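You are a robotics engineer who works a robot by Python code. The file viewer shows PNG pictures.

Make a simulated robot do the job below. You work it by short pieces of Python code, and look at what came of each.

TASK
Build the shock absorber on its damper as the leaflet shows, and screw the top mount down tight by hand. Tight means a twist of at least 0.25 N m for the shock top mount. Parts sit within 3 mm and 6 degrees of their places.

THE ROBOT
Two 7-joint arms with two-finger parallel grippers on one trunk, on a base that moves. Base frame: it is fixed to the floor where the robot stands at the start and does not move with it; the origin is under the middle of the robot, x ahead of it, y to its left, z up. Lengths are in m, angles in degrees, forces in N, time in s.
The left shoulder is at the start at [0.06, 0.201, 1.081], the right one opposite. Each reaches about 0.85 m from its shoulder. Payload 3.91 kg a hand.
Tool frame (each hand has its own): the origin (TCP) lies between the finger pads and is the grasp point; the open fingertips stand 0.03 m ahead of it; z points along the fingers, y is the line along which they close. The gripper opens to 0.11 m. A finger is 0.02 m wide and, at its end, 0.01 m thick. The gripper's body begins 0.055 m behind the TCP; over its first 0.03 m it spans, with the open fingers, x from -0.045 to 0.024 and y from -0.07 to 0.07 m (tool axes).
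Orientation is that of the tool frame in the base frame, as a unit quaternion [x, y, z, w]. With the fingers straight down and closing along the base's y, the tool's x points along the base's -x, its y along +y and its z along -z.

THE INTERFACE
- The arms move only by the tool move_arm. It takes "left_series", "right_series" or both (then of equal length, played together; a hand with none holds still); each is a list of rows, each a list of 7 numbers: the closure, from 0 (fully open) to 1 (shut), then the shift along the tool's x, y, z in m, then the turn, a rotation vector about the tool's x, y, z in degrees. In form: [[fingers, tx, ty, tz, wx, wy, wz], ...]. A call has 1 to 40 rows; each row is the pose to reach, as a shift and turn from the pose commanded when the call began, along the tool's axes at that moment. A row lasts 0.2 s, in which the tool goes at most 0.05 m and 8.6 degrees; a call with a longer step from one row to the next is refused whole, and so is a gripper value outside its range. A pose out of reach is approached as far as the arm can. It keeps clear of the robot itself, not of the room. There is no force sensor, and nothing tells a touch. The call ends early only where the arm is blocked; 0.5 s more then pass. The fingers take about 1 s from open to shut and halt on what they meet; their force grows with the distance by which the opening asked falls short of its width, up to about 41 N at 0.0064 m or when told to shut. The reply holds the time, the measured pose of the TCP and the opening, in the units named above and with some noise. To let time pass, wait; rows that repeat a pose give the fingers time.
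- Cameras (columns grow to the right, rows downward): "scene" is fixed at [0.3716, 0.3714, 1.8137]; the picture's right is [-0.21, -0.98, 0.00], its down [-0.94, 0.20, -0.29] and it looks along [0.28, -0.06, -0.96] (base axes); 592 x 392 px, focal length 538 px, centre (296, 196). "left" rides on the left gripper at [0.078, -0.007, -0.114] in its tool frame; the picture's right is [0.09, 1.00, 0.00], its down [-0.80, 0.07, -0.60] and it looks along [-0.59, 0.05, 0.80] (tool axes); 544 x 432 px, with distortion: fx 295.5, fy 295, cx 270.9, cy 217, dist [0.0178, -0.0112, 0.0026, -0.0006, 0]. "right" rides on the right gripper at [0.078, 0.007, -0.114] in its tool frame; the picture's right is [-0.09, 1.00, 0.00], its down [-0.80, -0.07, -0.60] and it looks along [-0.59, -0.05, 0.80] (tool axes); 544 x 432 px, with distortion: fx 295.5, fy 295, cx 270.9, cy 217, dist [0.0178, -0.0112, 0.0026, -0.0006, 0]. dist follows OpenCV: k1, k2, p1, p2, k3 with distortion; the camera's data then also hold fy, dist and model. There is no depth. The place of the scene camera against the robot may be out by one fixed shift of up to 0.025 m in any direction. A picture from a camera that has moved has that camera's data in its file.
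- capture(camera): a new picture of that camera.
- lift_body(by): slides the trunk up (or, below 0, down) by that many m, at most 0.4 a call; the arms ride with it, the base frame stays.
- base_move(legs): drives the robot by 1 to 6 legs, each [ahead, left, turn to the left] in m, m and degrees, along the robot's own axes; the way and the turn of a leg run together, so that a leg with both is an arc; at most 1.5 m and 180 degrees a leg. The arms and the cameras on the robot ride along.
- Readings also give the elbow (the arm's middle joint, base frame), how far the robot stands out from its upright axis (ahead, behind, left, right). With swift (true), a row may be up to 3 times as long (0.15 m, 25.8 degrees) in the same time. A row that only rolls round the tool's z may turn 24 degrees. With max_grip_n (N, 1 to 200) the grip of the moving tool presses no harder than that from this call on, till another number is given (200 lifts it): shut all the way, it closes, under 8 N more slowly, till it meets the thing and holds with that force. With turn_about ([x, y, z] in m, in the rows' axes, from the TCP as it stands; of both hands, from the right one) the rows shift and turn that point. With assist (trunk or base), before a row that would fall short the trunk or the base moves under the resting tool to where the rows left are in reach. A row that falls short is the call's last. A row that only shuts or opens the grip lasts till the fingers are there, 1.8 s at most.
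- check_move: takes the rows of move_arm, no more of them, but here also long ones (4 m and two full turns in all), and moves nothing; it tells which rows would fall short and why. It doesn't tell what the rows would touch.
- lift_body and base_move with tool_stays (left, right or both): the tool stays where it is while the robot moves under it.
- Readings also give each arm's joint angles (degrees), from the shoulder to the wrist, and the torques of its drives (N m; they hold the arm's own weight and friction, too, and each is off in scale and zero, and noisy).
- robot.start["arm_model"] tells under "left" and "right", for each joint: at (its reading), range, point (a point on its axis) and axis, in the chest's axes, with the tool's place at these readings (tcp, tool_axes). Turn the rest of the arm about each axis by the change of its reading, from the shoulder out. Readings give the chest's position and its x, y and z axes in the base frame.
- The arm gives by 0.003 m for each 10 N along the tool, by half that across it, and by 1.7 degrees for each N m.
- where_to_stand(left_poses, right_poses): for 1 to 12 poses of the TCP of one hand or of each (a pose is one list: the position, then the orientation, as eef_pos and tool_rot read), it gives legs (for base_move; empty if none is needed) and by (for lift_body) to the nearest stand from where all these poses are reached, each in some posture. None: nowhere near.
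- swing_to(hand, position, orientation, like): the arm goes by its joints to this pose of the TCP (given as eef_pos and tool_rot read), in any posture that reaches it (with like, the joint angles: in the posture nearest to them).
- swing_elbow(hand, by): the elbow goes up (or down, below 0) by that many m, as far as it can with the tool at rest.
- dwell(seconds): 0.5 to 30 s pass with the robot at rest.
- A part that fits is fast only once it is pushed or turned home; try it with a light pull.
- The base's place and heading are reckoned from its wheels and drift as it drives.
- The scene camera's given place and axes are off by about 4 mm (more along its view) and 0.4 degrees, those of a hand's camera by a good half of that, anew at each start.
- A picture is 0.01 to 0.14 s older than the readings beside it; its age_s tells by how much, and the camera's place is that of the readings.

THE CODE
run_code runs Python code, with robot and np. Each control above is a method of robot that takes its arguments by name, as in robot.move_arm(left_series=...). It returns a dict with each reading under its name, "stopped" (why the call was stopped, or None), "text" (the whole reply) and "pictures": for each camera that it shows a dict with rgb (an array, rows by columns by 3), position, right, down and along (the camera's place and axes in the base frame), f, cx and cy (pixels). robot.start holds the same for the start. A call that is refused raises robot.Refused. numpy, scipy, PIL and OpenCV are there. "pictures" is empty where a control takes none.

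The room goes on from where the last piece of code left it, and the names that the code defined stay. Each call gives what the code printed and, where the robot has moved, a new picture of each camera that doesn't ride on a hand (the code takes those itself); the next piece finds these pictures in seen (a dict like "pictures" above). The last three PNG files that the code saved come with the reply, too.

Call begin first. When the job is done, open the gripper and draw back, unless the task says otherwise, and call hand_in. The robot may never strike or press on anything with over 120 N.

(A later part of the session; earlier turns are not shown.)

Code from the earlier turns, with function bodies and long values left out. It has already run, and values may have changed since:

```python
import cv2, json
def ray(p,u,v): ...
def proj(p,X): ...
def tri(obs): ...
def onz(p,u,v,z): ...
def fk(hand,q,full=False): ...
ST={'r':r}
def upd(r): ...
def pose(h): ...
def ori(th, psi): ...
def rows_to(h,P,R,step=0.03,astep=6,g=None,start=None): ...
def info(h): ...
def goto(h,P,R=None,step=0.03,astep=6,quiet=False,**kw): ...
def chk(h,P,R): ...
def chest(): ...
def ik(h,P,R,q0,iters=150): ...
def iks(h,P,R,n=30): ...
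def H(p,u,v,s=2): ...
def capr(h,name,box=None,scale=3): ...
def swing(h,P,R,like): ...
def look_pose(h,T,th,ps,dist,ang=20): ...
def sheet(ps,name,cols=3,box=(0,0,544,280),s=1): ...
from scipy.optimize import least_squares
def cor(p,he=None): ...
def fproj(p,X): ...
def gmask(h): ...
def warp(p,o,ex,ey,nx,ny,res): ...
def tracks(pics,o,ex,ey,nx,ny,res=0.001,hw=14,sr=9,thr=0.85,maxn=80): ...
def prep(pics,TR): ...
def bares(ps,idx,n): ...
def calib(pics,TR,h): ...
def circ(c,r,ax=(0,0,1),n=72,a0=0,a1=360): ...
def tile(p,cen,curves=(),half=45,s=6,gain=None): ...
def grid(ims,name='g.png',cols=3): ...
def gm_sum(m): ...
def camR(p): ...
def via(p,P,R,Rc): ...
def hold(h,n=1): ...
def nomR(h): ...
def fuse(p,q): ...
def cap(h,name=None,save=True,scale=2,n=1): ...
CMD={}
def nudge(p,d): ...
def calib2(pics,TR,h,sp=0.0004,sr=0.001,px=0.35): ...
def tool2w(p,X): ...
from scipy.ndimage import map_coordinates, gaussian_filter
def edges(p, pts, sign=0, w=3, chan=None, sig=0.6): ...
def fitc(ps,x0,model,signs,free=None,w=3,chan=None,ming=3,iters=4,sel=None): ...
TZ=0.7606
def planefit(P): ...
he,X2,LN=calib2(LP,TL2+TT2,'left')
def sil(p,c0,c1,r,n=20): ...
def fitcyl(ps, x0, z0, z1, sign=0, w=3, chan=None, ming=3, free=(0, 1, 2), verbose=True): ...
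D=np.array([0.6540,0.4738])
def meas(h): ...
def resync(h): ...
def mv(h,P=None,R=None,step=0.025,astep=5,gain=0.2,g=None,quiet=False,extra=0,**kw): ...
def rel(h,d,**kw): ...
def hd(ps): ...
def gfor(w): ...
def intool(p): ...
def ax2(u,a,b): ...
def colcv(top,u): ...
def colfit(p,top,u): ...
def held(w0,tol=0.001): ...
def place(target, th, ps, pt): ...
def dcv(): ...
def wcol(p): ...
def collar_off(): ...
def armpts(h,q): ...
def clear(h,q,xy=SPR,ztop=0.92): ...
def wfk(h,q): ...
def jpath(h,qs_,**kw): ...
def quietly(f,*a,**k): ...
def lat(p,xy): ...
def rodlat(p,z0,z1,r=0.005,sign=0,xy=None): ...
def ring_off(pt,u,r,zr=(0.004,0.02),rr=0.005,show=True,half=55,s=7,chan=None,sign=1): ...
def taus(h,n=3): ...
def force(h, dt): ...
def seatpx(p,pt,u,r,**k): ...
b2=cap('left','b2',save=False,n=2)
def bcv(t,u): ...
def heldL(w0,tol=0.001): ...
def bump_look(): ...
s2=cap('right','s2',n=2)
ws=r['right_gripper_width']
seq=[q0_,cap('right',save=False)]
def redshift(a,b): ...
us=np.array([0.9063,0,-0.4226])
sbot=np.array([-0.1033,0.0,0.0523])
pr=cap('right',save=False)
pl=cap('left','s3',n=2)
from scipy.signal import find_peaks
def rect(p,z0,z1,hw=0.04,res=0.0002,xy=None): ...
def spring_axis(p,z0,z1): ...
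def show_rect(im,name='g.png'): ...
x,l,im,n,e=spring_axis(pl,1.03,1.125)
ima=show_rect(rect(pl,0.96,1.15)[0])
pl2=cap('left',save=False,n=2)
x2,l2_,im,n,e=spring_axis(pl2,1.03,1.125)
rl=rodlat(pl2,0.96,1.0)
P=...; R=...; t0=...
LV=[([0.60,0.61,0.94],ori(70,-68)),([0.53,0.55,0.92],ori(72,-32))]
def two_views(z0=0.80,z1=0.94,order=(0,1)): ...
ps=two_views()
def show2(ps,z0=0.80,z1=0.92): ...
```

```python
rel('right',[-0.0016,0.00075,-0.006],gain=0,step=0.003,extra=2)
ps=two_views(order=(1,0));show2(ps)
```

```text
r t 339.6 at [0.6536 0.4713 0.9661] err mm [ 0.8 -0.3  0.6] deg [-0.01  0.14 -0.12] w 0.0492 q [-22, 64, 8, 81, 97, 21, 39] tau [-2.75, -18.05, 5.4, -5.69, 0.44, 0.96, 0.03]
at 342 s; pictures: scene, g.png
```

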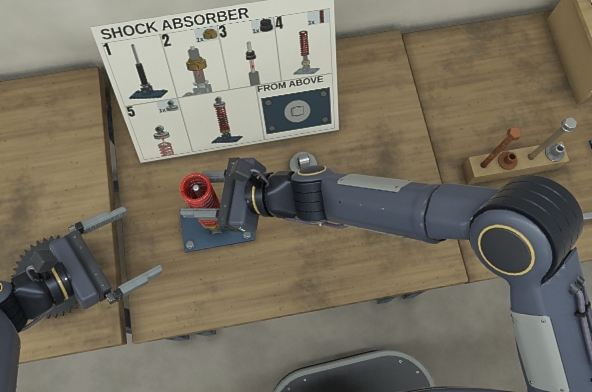

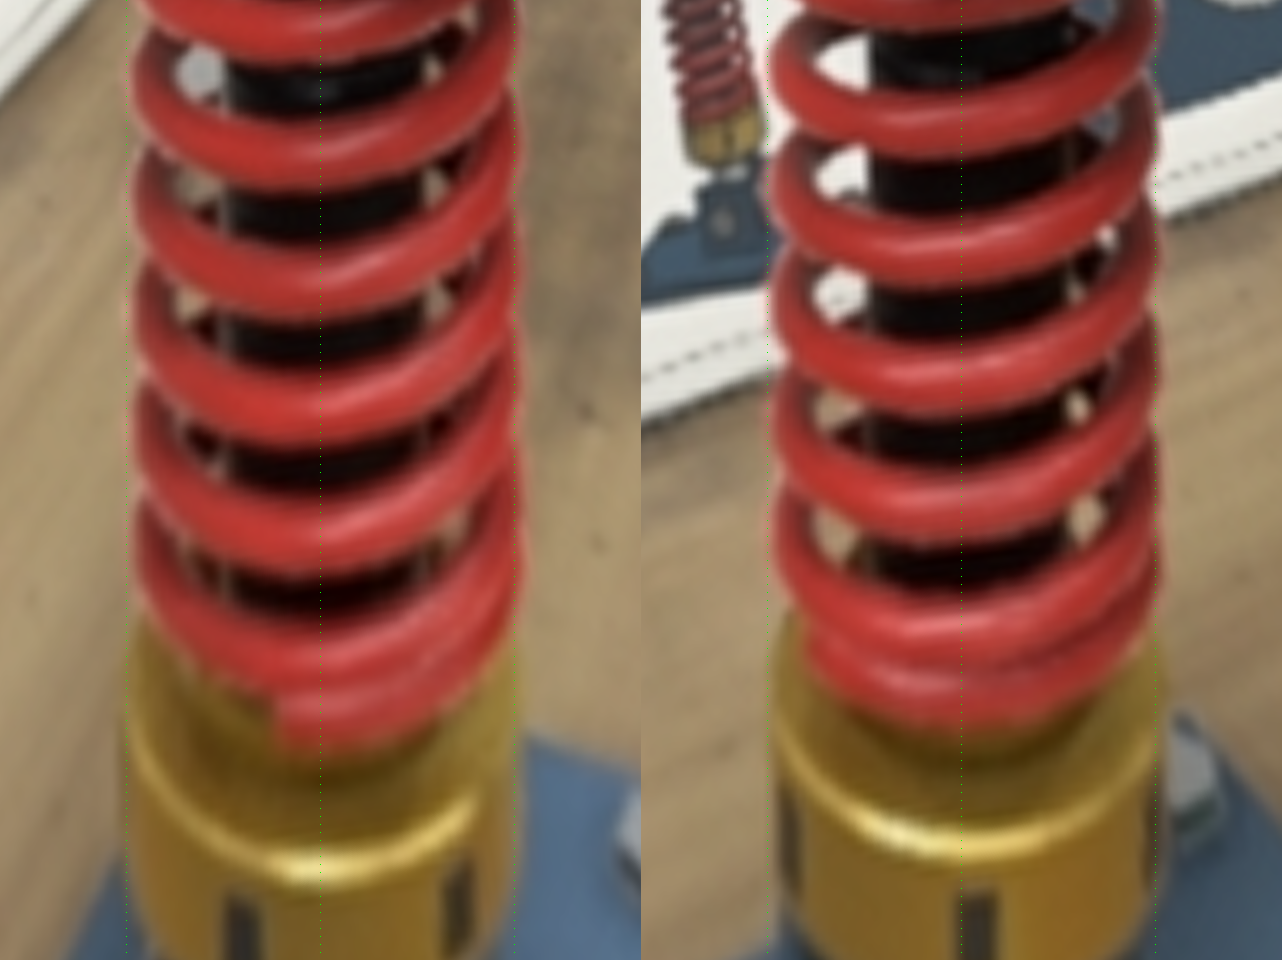

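```python
rel('right',[0.0006,-0.0003,0],gain=0,quiet=True,extra=1)
t0=taus('right',4)
for dz in [0.002]*6+[0.0015]*3:
    r=rel('right',[0,0,-dz],gain=0,step=0.002,quiet=True,extra=1);p=cap('right',save=False)
    t=taus('right',3);F=force('right',t-t0)
    P,R=p['tcp'];print((P+R@sbot-np.r_[D,0]).round(4),CMD['right'][0][2].round(4),'F',F.round(1),redshift(seq[1],p))
    if np.linalg.norm(F)>6.5 or F[2]>4.5 or r['stopped']:break
pl=cap('left',save=False,n=2);show2([pl])
```

```text
[0.0008 0.0001 0.8484] 0.9635 F [ 0.8  0.8 -0.4] [-0.48 -0.41]
[ 0.0004 -0.0005  0.8463] 0.9615 F [ 0.2  0.2 -0.3] [-0.48 -0.42]
[0.0008 0.     0.8448] 0.9595 F [ 0.7  0.3 -0.2] [-0.48 -0.45]
[0.0013 0.0002 0.8426] 0.9575 F [0.2 0.1 0. ] [-0.48 -0.47]
[0.0006 0.0002 0.8406] 0.9555 F [ 1.4  1.7 -0.8] [-0.48 -0.49]
[0.0002 0.0007 0.8394] 0.9535 F [1.2 1.2 1.4] [-0.54 -0.45]
[0.0006 0.     0.8393] 0.952 F [2.1 2.6 4.1] [-0.55 -0.45]
[ 0.0008 -0.0001  0.8391] 0.9505 F [2.9 3.2 7.6] [-0.52 -0.46]
at 358 s; pictures: scene, g.png
```

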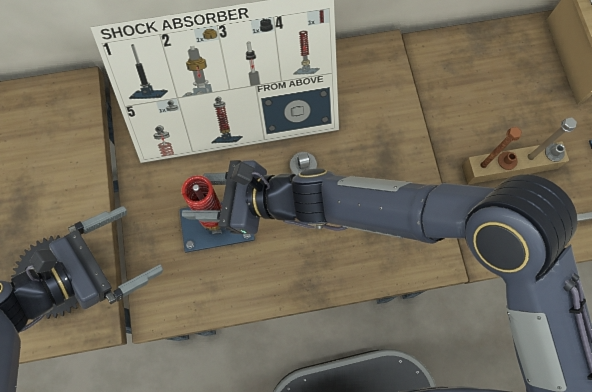

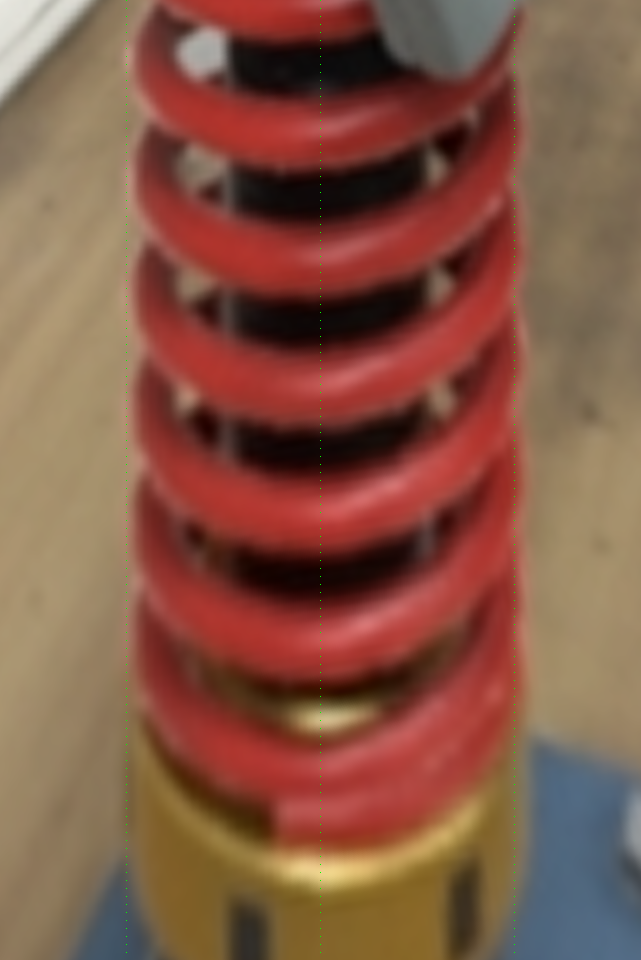

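```python
rel('right',[0,0,0.0025],gain=0,quiet=True,extra=1)
mv('right',g=gfor(0.056),gain=0,extra=2)
mv('right',g=gfor(0.09),gain=0,extra=2)
rel('right',-0.07*hd(70)+[0,0,0.02],step=0.012,g=0.0)
mv('right',[0.60,0.35,1.0],ori(75,62),extra=1)
pr=cap('right','t1',n=2)
mv('left',[0.60,0.61,1.0],ori(75,-68),extra=1);pl=cap('left',save=False,n=2)
show2([pl,pr],0.92,1.04)
for q in(pl,pr):
    x,l,im,n,e=spring_axis(q,0.86,0.99);print(l,x*[1000,57.3,1000],n,e)
```

```text
r t 359.7 at [0.6534 0.4699 0.9542] err mm [ 0.1 -1.4  1.3] deg [ 0.18  0.06 -0.03] w 0.0566 q [-21, 66, 8, 81, 100, 22, 35] tau [-2.8, -16.05, 4.15, -4.55, 0.25, 0.55, 0.02] 
r t 360.9 at [0.6536 0.4699 0.9542] err mm [ 0.2 -1.4  1.2] deg [ 0.12  0.12 -0.05] w 0.0904 q [-21, 66, 8, 81, 100, 22, 36] tau [-2.7, -15.62, 4.39, -4.28, 0.26, 0.55, 0.02] 
r t 362.8 at [0.629  0.4053 0.9741] err mm [-0.4 -0.3  1.2] deg [ 0.06  0.14 -0.07] w 0.1102 q [-17, 56, 7, 94, 102, 26, 31] tau [-2.34, -13.89, 4.49, -4.6, 0.18, 0.57, 0.08] 
r t 364.0 at [0.6014 0.3501 0.9996] err mm [ 1.4  0.1 -0.4] deg [-0.26 -0.07  0.27] w 0.1102 q [-14, 48, 4, 111, 127, 41, 6] tau [-1.79, -12.1, 4.09, -3.55, -0.06, 0.67, 0.06] 
l t 365.0 at [0.6004 0.6098 0.9994] err mm [ 0.4 -0.2 -0.6] deg [0.17 0.11 0.2 ] w 0.1101 q [59, 45, 29, 79, 36, 76, 57] tau [-4.68, -17.2, 5.0, -2.44, 0.91, 0.73, 0.12] 
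[-0.9407 -0.3393] [ 0.7039  0.0114 24.2568] 18 6.463994234174979e-05
[ 0.9161 -0.401 ] [-0.1938  0.1683 24.5372] 17 9.175863045719074e-05
at 365 s; pictures: scene, t1.png, g.png
```

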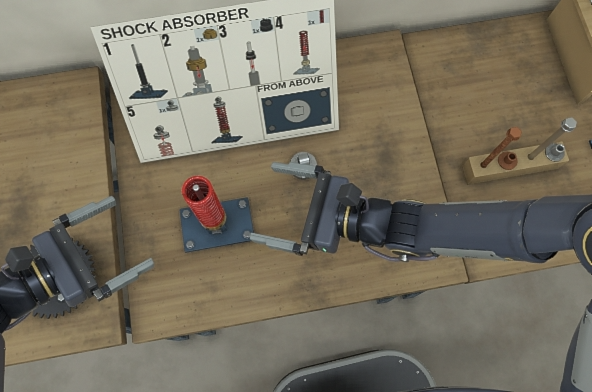

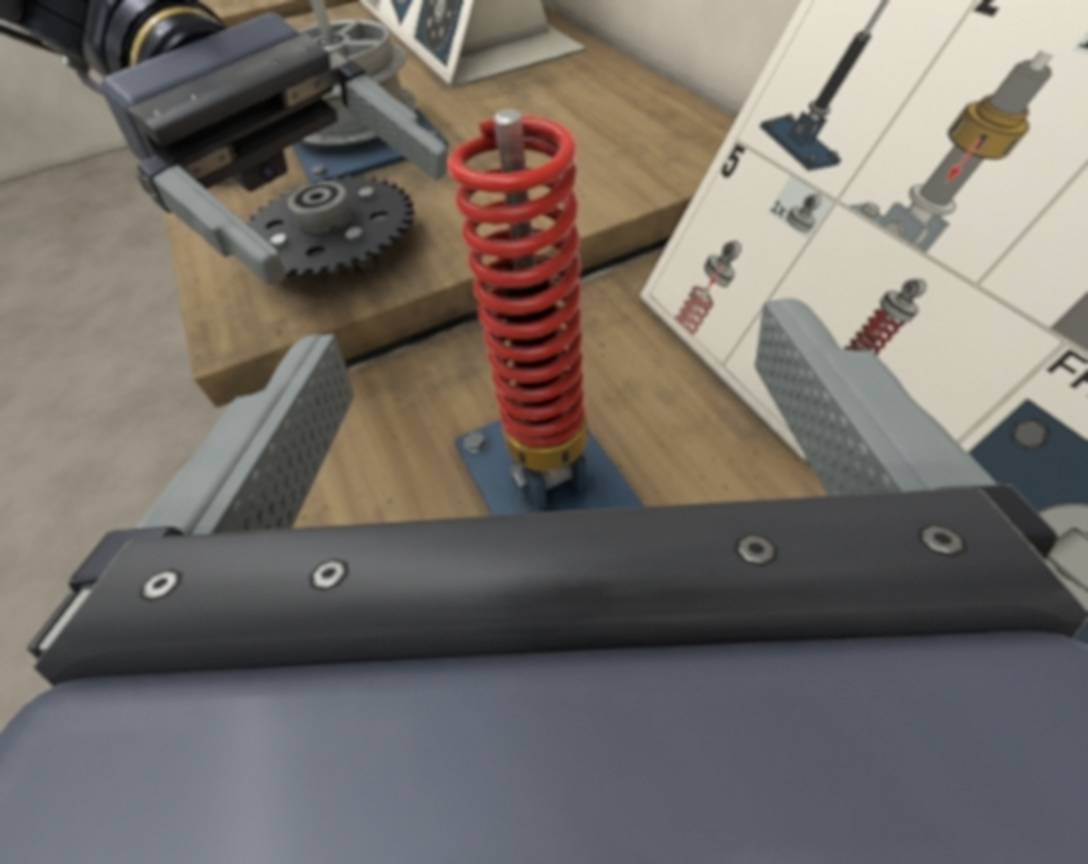

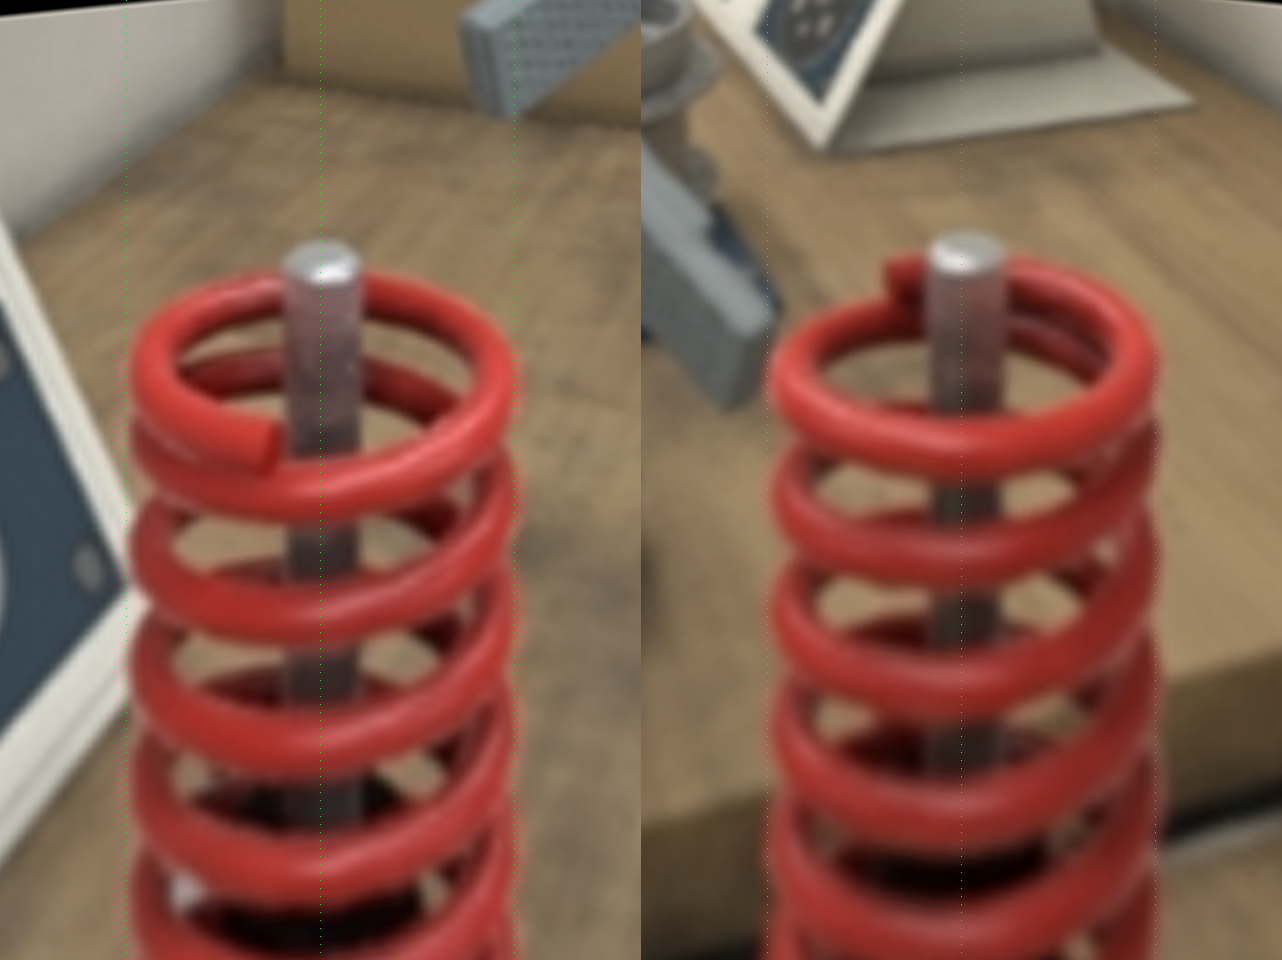

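```python
mv('right',[0.62,0.18,0.97],ori(70,55),quiet=True)
mv('right',[0.68,0.19,0.85],ori(68,58),extra=1);m1=cap('right','m1',save=False,n=3)
mv('right',[0.64,0.215,0.84],ori(72,32),extra=1);m2=cap('right','m2',save=False,n=3)
mv('right',[0.72,0.235,0.90],ori(48,62),extra=1);m3=cap('right','m3',save=False,n=3)
M=np.array([0.739,0.275])
x=fitc([m1,m2,m3,s2],[*M,0.776,0.028],lambda x:[circ(x[:3],x[3],n=60)],[0],w=4)
grid([tile(q,[*M,0.785],[circ(x[:3],x[3],n=40),circ([*x[:2],TZ],x[3],n=40)],half=(55,55),s=5) for q in(m1,m2,m3,b2,LN[6],LN[3])],cols=3)
```

```text
r t 369.4 at [0.6813 0.1903 0.8514] err mm [1.3 0.3 1.4] deg [ 0.16  0.1  -0.12] w 0.1102 q [6, 63, -5, 94, 102, 48, 17] tau [-2.9, -14.6, 3.71, -1.98, 0.37, 0.61, -0.03] 
r t 371.0 at [0.6408 0.2145 0.8401] err mm [ 0.8 -0.5  0.1] deg [ 0.15  0.04 -0.07] w 0.1102 q [1, 68, 0, 112, 155, 63, -19] tau [-2.04, -13.44, 3.69, -0.47, -0.62, 0.74, 0.06] 
r t 373.1 at [0.7197 0.2344 0.8999] err mm [-0.3 -0.6 -0.1] deg [ 0.08  0.01 -0.14] w 0.1102 q [-8, 58, -6, 82, 62, 30, 67] tau [-2.7, -14.64, 3.07, -4.57, 0.56, 0.16, 0.01] 
fit [0.73826, 0.27557, 0.77688, 0.0277] n 190 med 0.275
at 373 s; pictures: scene, g.png
```

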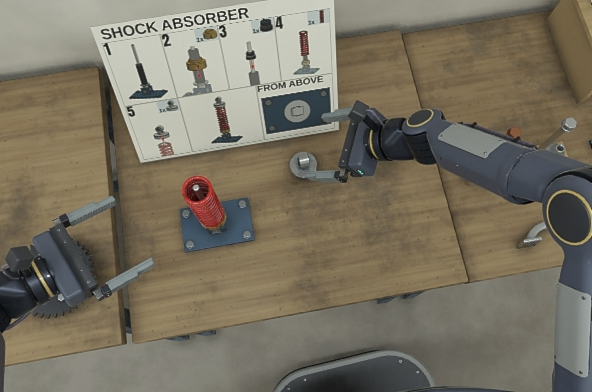

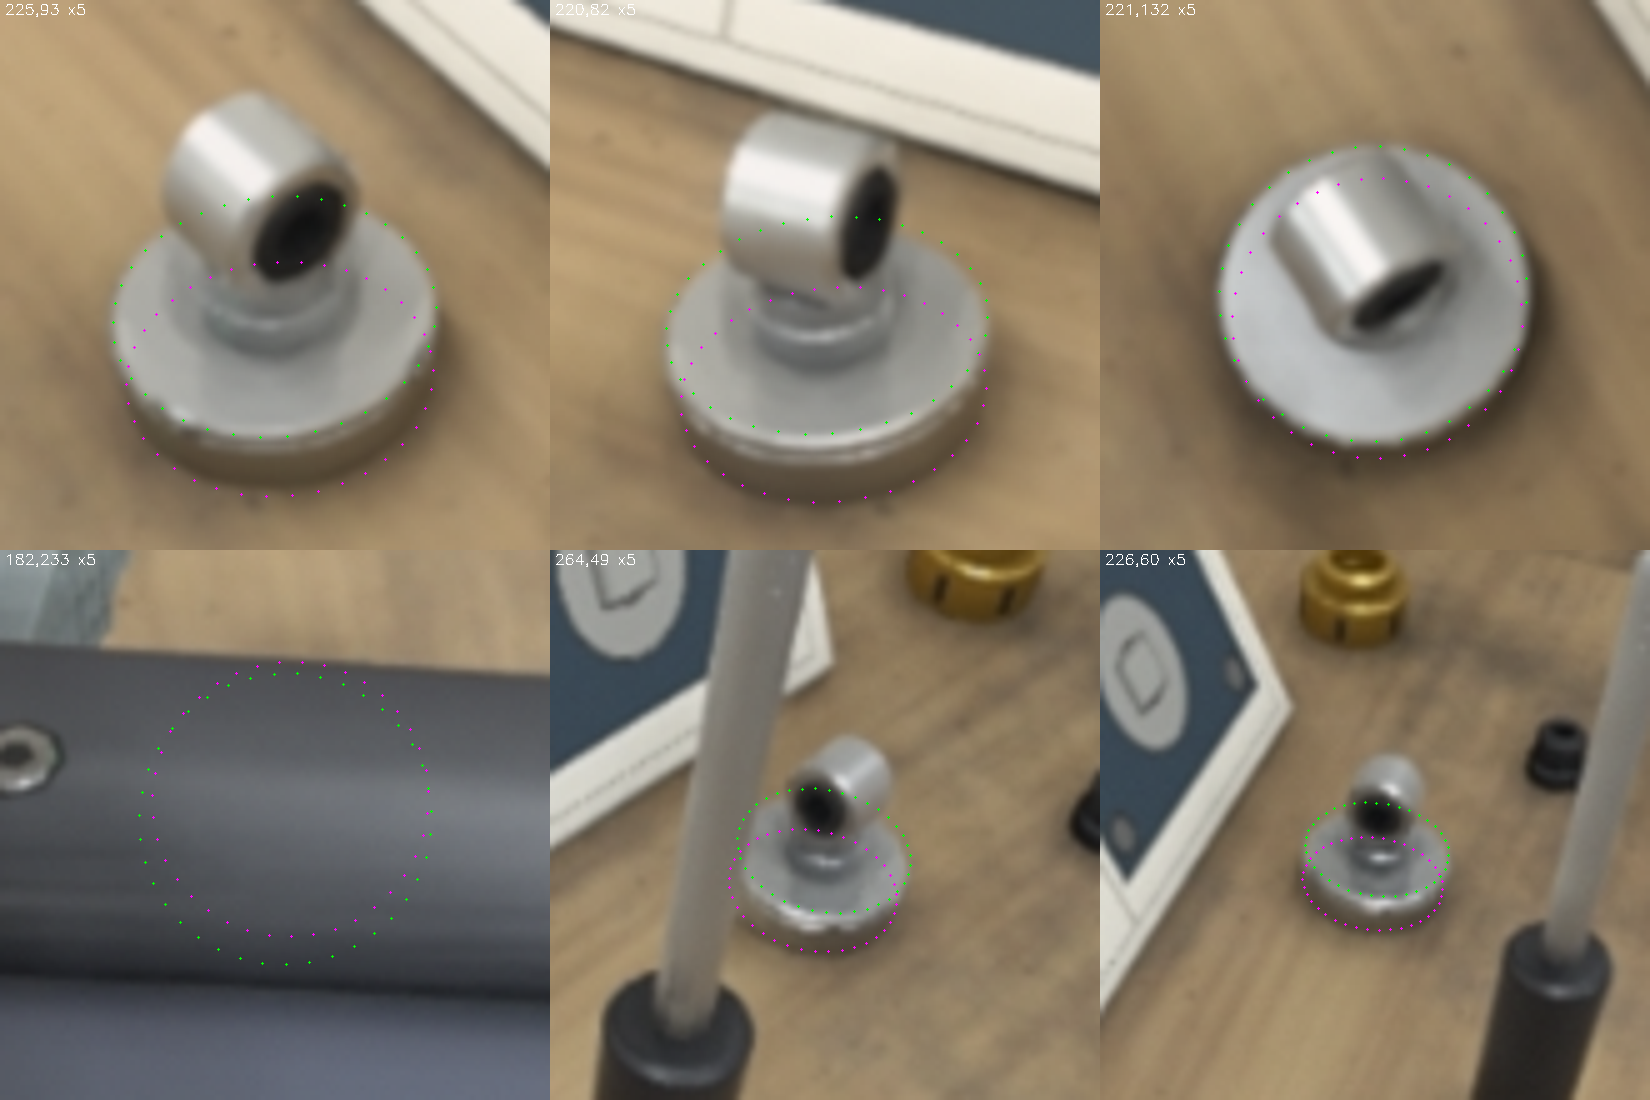

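```python
M=np.array([0.7383,0.2756])
a,e=tri([(cor(m1),284.5,138.9),(cor(m2),283.1,126.5),(cor(m3),280.1,190.9)]);print(a,e)
b,e=tri([(cor(LN[6]),317.1,99.7),(cor(LN[3]),281.5,112.9)]);print(b,e)
def bush(x,s=-1,r=None):
    ax=hd(x[3]*1000);return circ(np.r_[x[0],x[1],x[2]]+s*x[4]*ax,x[5] if r is None else r,ax,n=40)
x=fitc([m1,m2,m3,s2],[*M,a[2],0.090,0.009,0.0075],lambda x:[bush(x)],[1],w=3,free=[2,3,4,5])
grid([tile(q,[*M,0.795],[bush(x),bush(x,-1,0.012),bush(x,1,0.012),circ([*M,0.785],0.011,n=30)],half=(35,35),s=8) for q in(m1,m2,m3,s2,LN[6],LN[3])],cols=3)
EY=x.copy()
```

```text
[0.7386 0.2662 0.8003] [0.0010388183531121306, 0.000847389269532131, 0.0003432548524078044]
[0.7356 0.292  0.8041] [0.0005215938752477849, 0.0005215938752477765]
fit [0.7383, 0.2756, 0.80171, 0.09037, 0.00949, 0.00873] n 124 med 0.356
at 373 s; pictures: g.png
```

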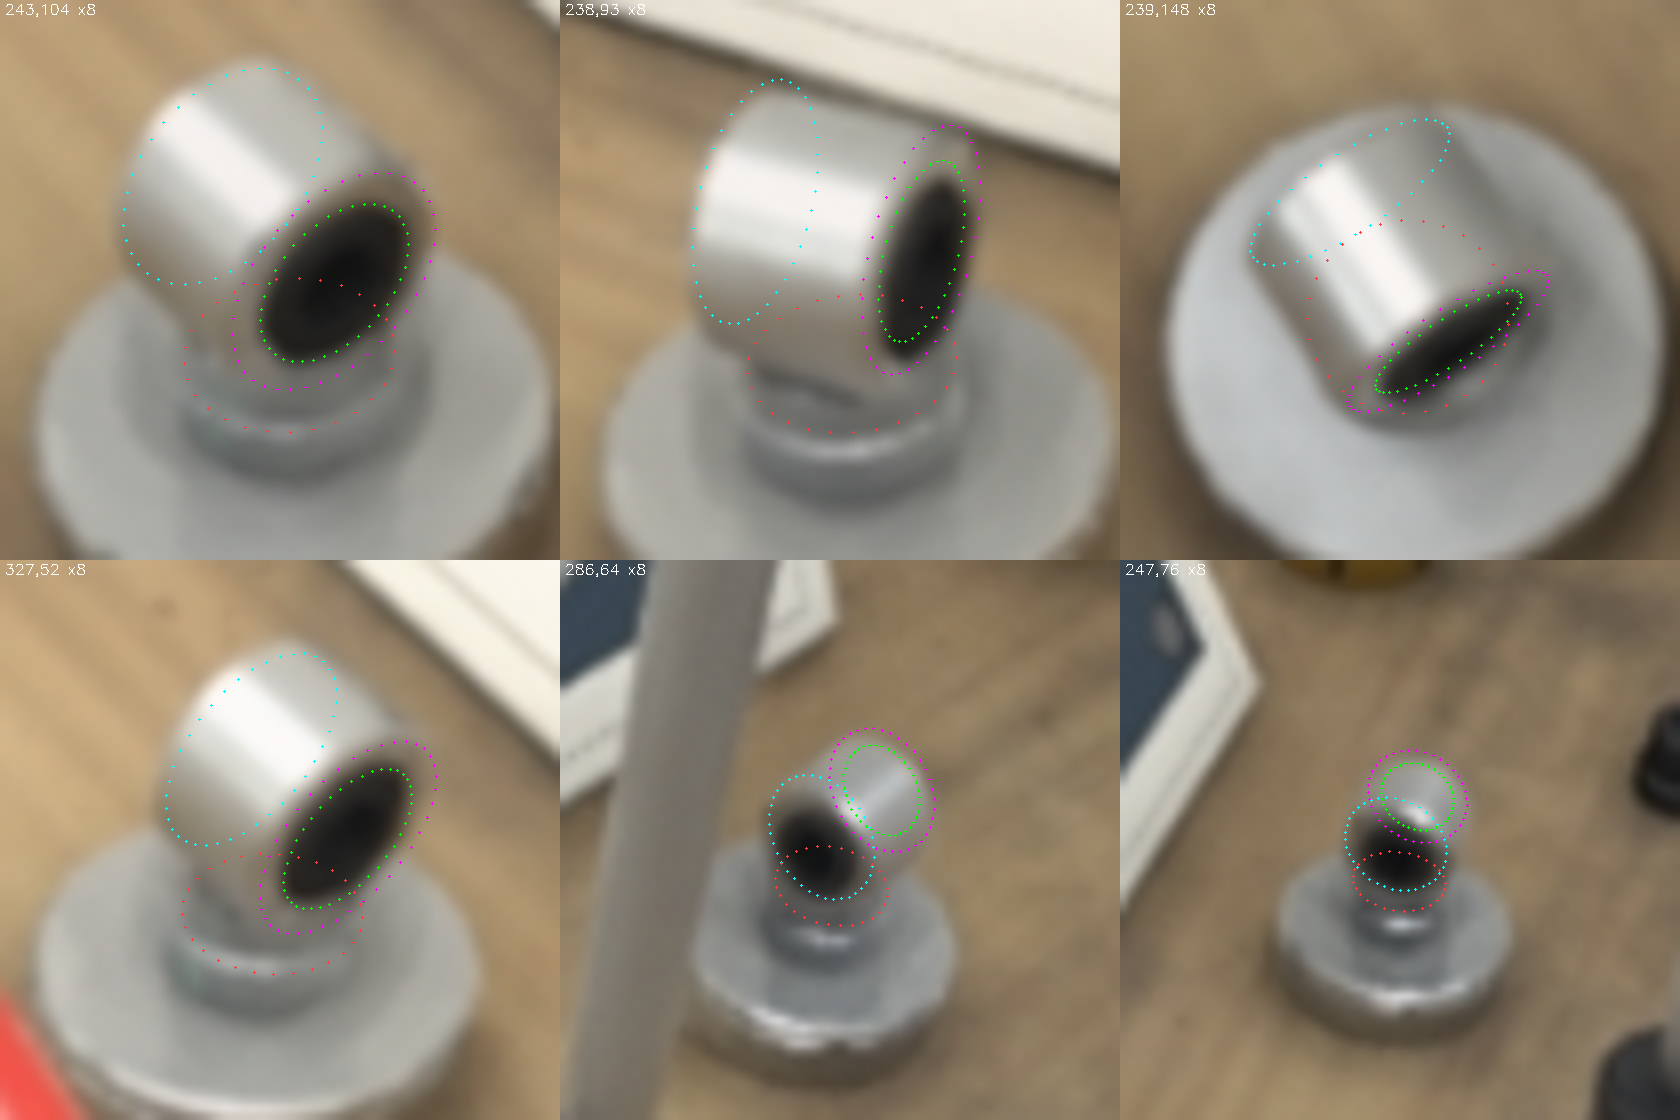

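```python
mv('right',[0.66,0.15,1.0],ori(62,60),quiet=True)
mv('right',[0.52,-0.03,1.12],ori(70,50),quiet=True)
mv('left',[0.58,0.58,1.13],ori(50,-68),quiet=True)
mv('left',[0.62,0.42,1.13],ori(5,-100),quiet=True)
mv('left',[0.70,0.32,1.05],ori(0,180.4))
Rg=ori(0,180.4)
mv('left',[*M,0.90],Rg,g=gfor(0.06),step=0.015,gain=0.4,extra=1)
mv('left',[*M,0.85],Rg,step=0.012,gain=0.4,extra=1)
p=cap('left','m4',n=2);print(ST['r']['left_elbow'],clear('left',ST['r']['left_joint angles'],D,1.007))
x=fitc([p],[*M,0.7769,0.0277],lambda x:[circ(x[:3],x[3],n=60)],[0],w=4,free=[0,1,3])
grid([tile(p,[*M,0.785],[circ(x[:3],x[3],n=40),bush(EY,-1,0.012),bush(EY,1,0.012)],half=(55,55),s=7)],cols=1)
```

```text
l t 386.0 at [0.7001 0.3191 1.0512] err mm [ 0.1 -0.9  1.2] deg [-0.04  0.19 -0.01] w 0.1101 q [-5, 57, 34, 52, -46, 89, 34] tau [-6.83, -18.92, 3.99, -2.96, -0.04, 0.06, 0.14] 
l t 388.9 at [0.7378 0.2749 0.8989] err mm [-0.5 -0.7 -1.1] deg [ 0.03 -0.02  0.12] w 0.0741 q [-7, 76, 31, 43, -50, 78, 34] tau [-7.76, -20.9, 3.78, -2.81, 0.12, 0.12, 0.07] 
l t 391.1 at [0.7386 0.2759 0.85  ] err mm [ 0.3  0.3 -0. ] deg [ 0.2   0.12 -0.23] w 0.0616 q [-6, 80, 29, 42, -51, 73, 34] tau [-7.36, -21.21, 3.8, -2.48, 0.02, 0.07, 0.1] 
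[0.4886, 0.4399, 1.1478] 0.13309737745362218
fit [0.73672, 0.27802, 0.7769, 0.02744] n 49 med 0.217
at 391 s; pictures: scene, m4.png, g.png
```

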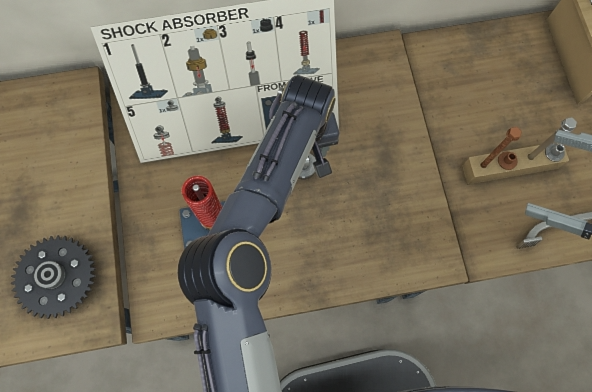

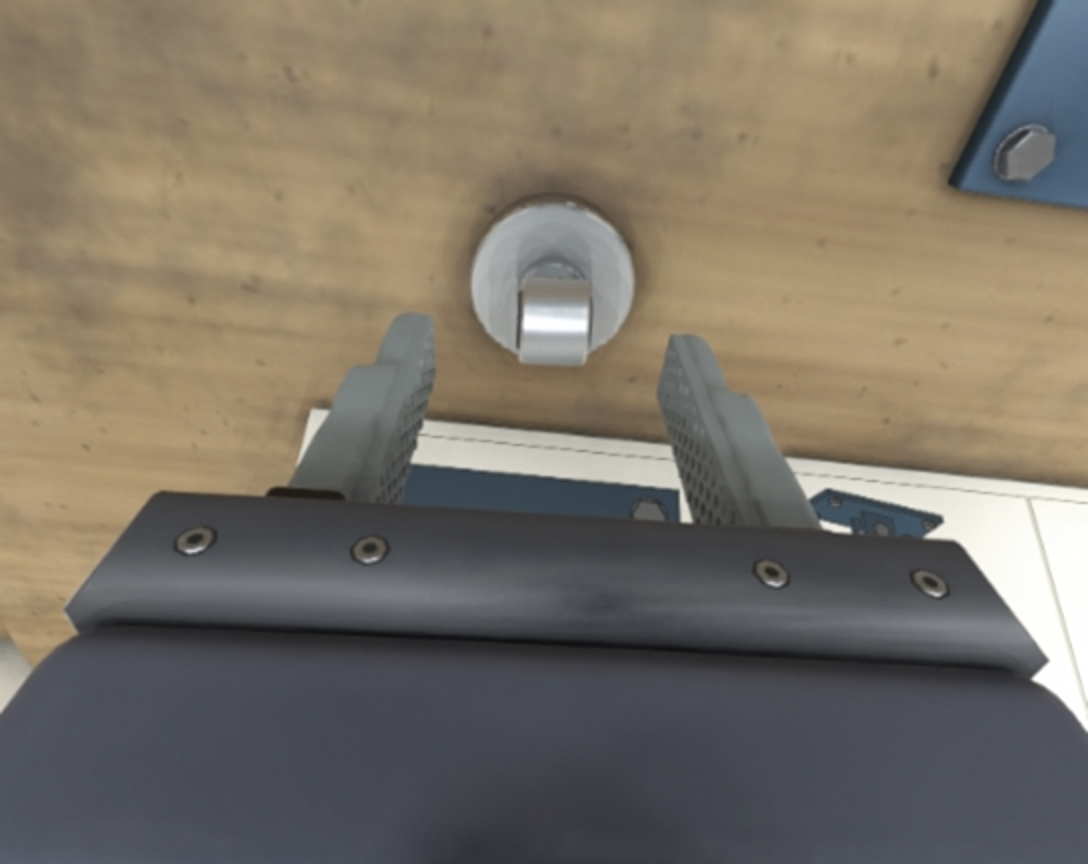

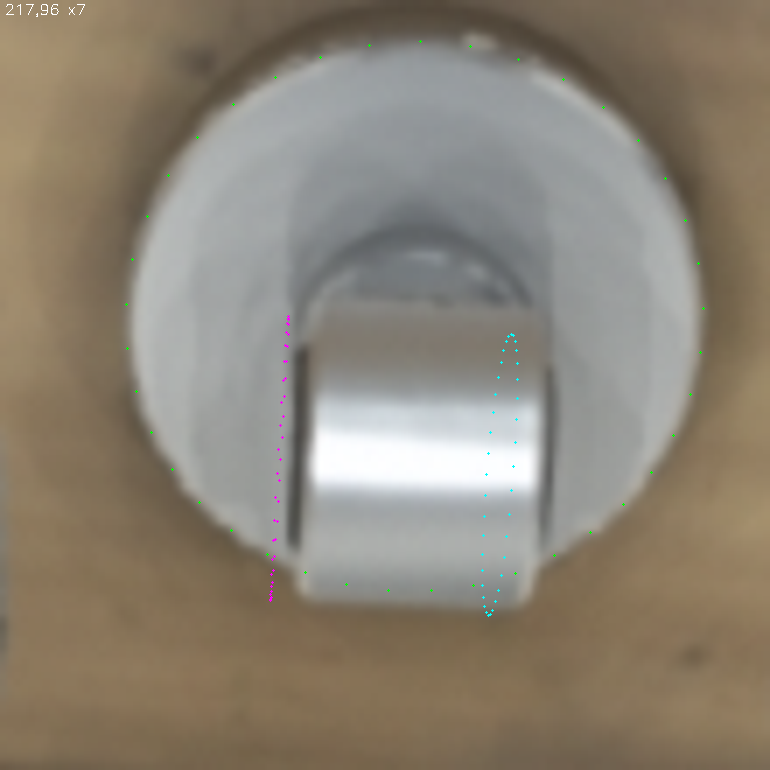

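```python
def px(u,v,u0=217,v0=96,s=7): return u0+(u+.5)/s-.5,v0+(v+.5)/s-.5
a=onz(cor(p),*px(312,602),0.807);b=onz(cor(p),*px(518,609),0.807);print(np.degrees(np.arctan2(*(b-a)[1::-1])))
a=onz(cor(p),*px(318,489),0.812);b=onz(cor(p),*px(535,495),0.812);print(np.degrees(np.arctan2(*(b-a)[1::-1])))
print(p['raw'],ST['r']['chest position'])
ML=x[:2].copy();Rg=ori(0,183)
mv('left',[*ML,0.828],Rg,g=gfor(0.045),step=0.008,gain=0.2,extra=3)
def discfit(p,c,r=0.0275):
    return fitc([p],[*c,r],lambda x:[circ(x[:3],x[3],n=60)],[0],w=4,free=[0,1,3])
p=cap('left',save=False,n=2);x=discfit(p,[*ML,0.7769]);print('in tool',p['tcp'][1].T@(x[:3]-p['tcp'][0]))
d=x[:2]-p['tcp'][0][:2]
mv('left',CMD['left'][0]+[*d,-0.012],Rg,step=0.004,gain=0,extra=2)
p=cap('left',save=False,n=2);x=discfit(p,[*ML,0.7769]);print('in tool',p['tcp'][1].T@(x[:3]-p['tcp'][0]))
EY2=np.r_[x[:2],0.8005,0.093,0.0095,0.0087]
grid([tile(p,[*M,0.785],[circ(x[:3],x[3],n=40),bush(EY2,-1,0.012),bush(EY2,1,0.012)],half=(80,70),s=6)],cols=1)
```

```text
92.73383714328038
93.22788479268027
(array([0.7386, 0.2766, 0.8511]), array([0.7387, 0.2748, 0.8494]), array([0.7385, 0.2762, 0.849 ])) [0.1014, 0.2468, 1.0809]
l t 392.5 at [0.7374 0.2783 0.8294] err mm [0.6 0.3 1.4] deg [-0.1  -0.1   0.01] w 0.0471 q [-5, 82, 28, 43, -51, 71, 37] tau [-8.19, -20.41, 4.14, -2.81, 0.15, 0.11, 0.05] 
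fit [0.73667, 0.2783, 0.7769, 0.02749] n 53 med 0.263
in tool [0.0008 0.0001 0.0525]
l t 393.7 at [0.7365 0.2784 0.8173] err mm [0.3 0.4 1. ] deg [-0.03  0.02 -0.09] w 0.0449 q [-5, 83, 27, 43, -51, 70, 37] tau [-7.58, -21.18, 3.92, -2.45, 0.04, 0.05, 0.09] 
fit [0.73668, 0.27817, 0.7769, 0.02739] n 45 med 0.344
in tool [-0.0002 -0.0003  0.0404]
at 394 s; pictures: scene, g.png
```

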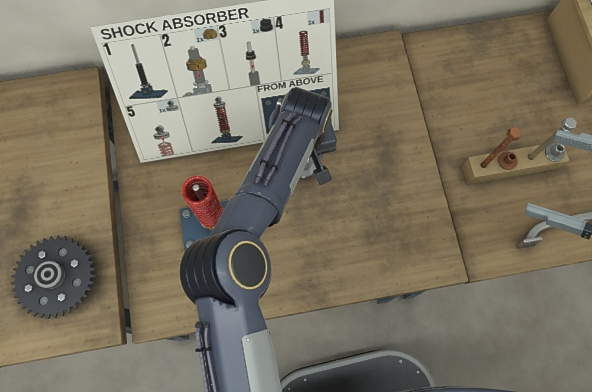

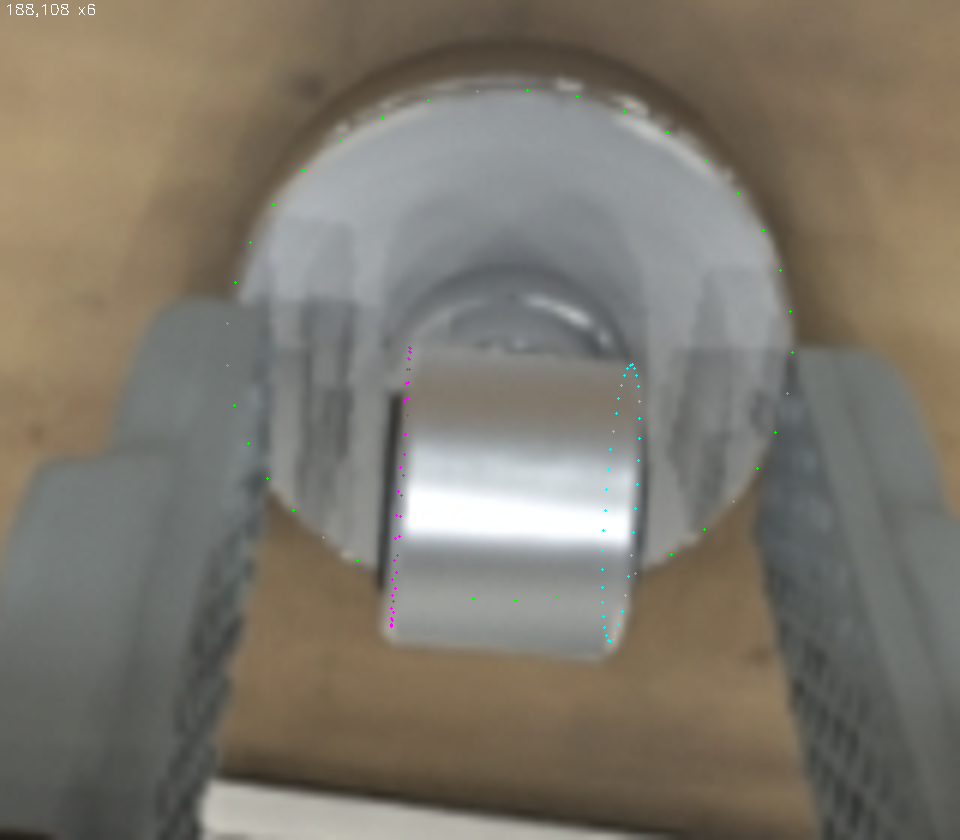

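```python
mv('left',g=gfor(0.028),extra=2,gain=0)
r=mv('left',g=1.0,extra=5,gain=0,max_grip_n=30);wm=r['left_gripper_width']
sq=[cap('left',save=False,n=2)]
def mseat(p,c=(0,0,0.0404)):
    return quietly(fitc,[intool(p)],[*c,0.0274],lambda x:[circ(x[:3],x[3],n=80)],[0],w=4,free=[0,1,3],sel=lambda i,j,pt,nn:pt[:,1]<160)
print(mseat(sq[0]),sq[0]['tcp'][1].T@[0,0,1]);tA=taus('left',4)
rel('left',[0,0,0.004],step=0.002,gain=0,extra=1);upd(robot.dwell(seconds=2));sq.append(cap('left',save=False));print(mseat(sq[-1]))
rel('left',[0,0,0.012],step=0.006,gain=0,extra=1);sq.append(cap('left',save=False));print(mseat(sq[-1]))
grid([tile(t,[272,175],half=(65,65),s=4) for t in sq],cols=3)
```

```text
l t 396.3 at [0.7359 0.2782 0.8169] err mm [-0.2  0.1  0.6] deg [-0.24  0.09 -0.11] w 0.0302 q [-5, 83, 27, 43, -51, 70, 36] tau [-7.63, -20.4, 3.81, -2.71, 0.06, 0.06, 0.09] 
l t 398.1 at [0.7366 0.2784 0.8177] err mm [0.4 0.3 1.4] deg [-0.13  0.07 -0.11] w 0.022 q [-5, 83, 27, 43, -51, 70, 36] tau [-7.98, -20.86, 4.07, -2.63, 0.14, 0.02, 0.13] 
[-0.0005  0.0006  0.0404  0.0277] [ 0.0013 -0.0023 -1.    ]
l t 400.5 at [0.7358 0.2785 0.8205] err mm [-0.3  0.4  0.2] deg [-0.13  0.05 -0.14] w 0.022 q [-5, 82, 27, 43, -51, 70, 37] tau [-7.86, -21.56, 3.99, -2.92, 0.03, 0.05, 0.11] 
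[-0.0006  0.0006  0.0404  0.0278]
l t 403.4 at [0.7361 0.2772 0.8323] err mm [-0.1 -0.9  0. ] deg [-0.16  0.04 -0.14] w 0.022 q [-5, 81, 27, 44, -50, 71, 37] tau [-7.93, -21.39, 4.31, -3.05, 0.11, 0.14, 0.08] 
[-0.0007  0.0007  0.0404  0.0279]
at 403 s; pictures: scene, g.png
```

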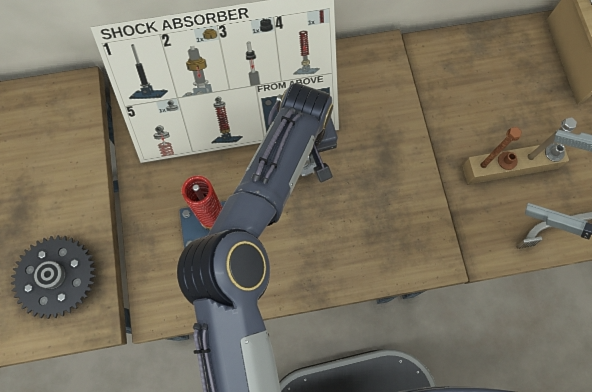

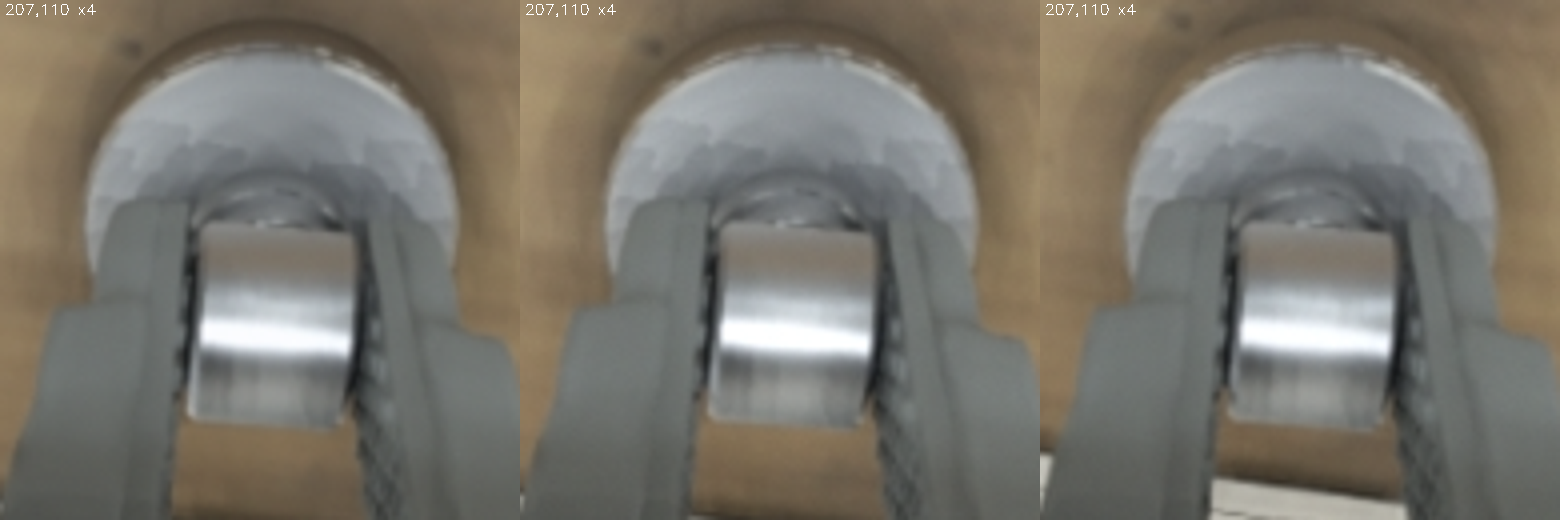

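```python
rel('left',[0,0,0.08],step=0.01,quiet=True)
if heldL(wm): mv('left',[0.69,0.33,1.10],step=0.014)
if heldL(wm): mv('left',[0.66,0.38,1.15],ori(50,-110),step=0.014,astep=4)
print(chk('right',[0.60,0.17,1.05],ori(102,70)))
mv('right',[0.60,0.17,1.05],ori(102,70),extra=1)
pr=cap('right','u1',n=3);pl=cap('left',save=False);print(mseat(pl))
P,R=pl['tcp'];mb=P+R@[-0.0005,0.0005,0.0567]
grid([tile(pr,mb,[circ(mb,0.028,R[:,2],n=40),circ(mb,0.005,R[:,2],n=16)],half=45,s=8),tile(pr,mb,[],half=45,s=8)],cols=2)
```

```text
l t 408.9 at [0.69   0.3304 1.1015] err mm [-0.   0.4  1.5] deg [-0.19  0.06 -0.09] w 0.022 q [-6, 53, 35, 50, -44, 94, 35] tau [-7.36, -18.38, 4.17, -4.08, 0.02, 0.12, 0.06] 
l t 413.5 at [0.6603 0.3803 1.1497] err mm [ 0.3  0.3 -0.3] deg [-0.16 -0.07 -0.06] w 0.022 q [16, 51, 43, 47, -1, 99, 89] tau [-7.13, -18.69, 4.88, -2.72, 1.19, -0.03, 0.14] 
every row is in reach
r t 416.2 at [0.6    0.1684 1.0497] err mm [-0.  -1.6 -0.3] deg [-0.12  0.02  0.12] w 0.1102 q [21, 46, 9, 108, 89, 76, 19] tau [-1.68, -12.89, 4.45, -1.9, 0.28, 0.66, 0.06] 
[-0.0019  0.0002  0.0404  0.0277]
at 416 s; pictures: scene, u1.png, g.png
```

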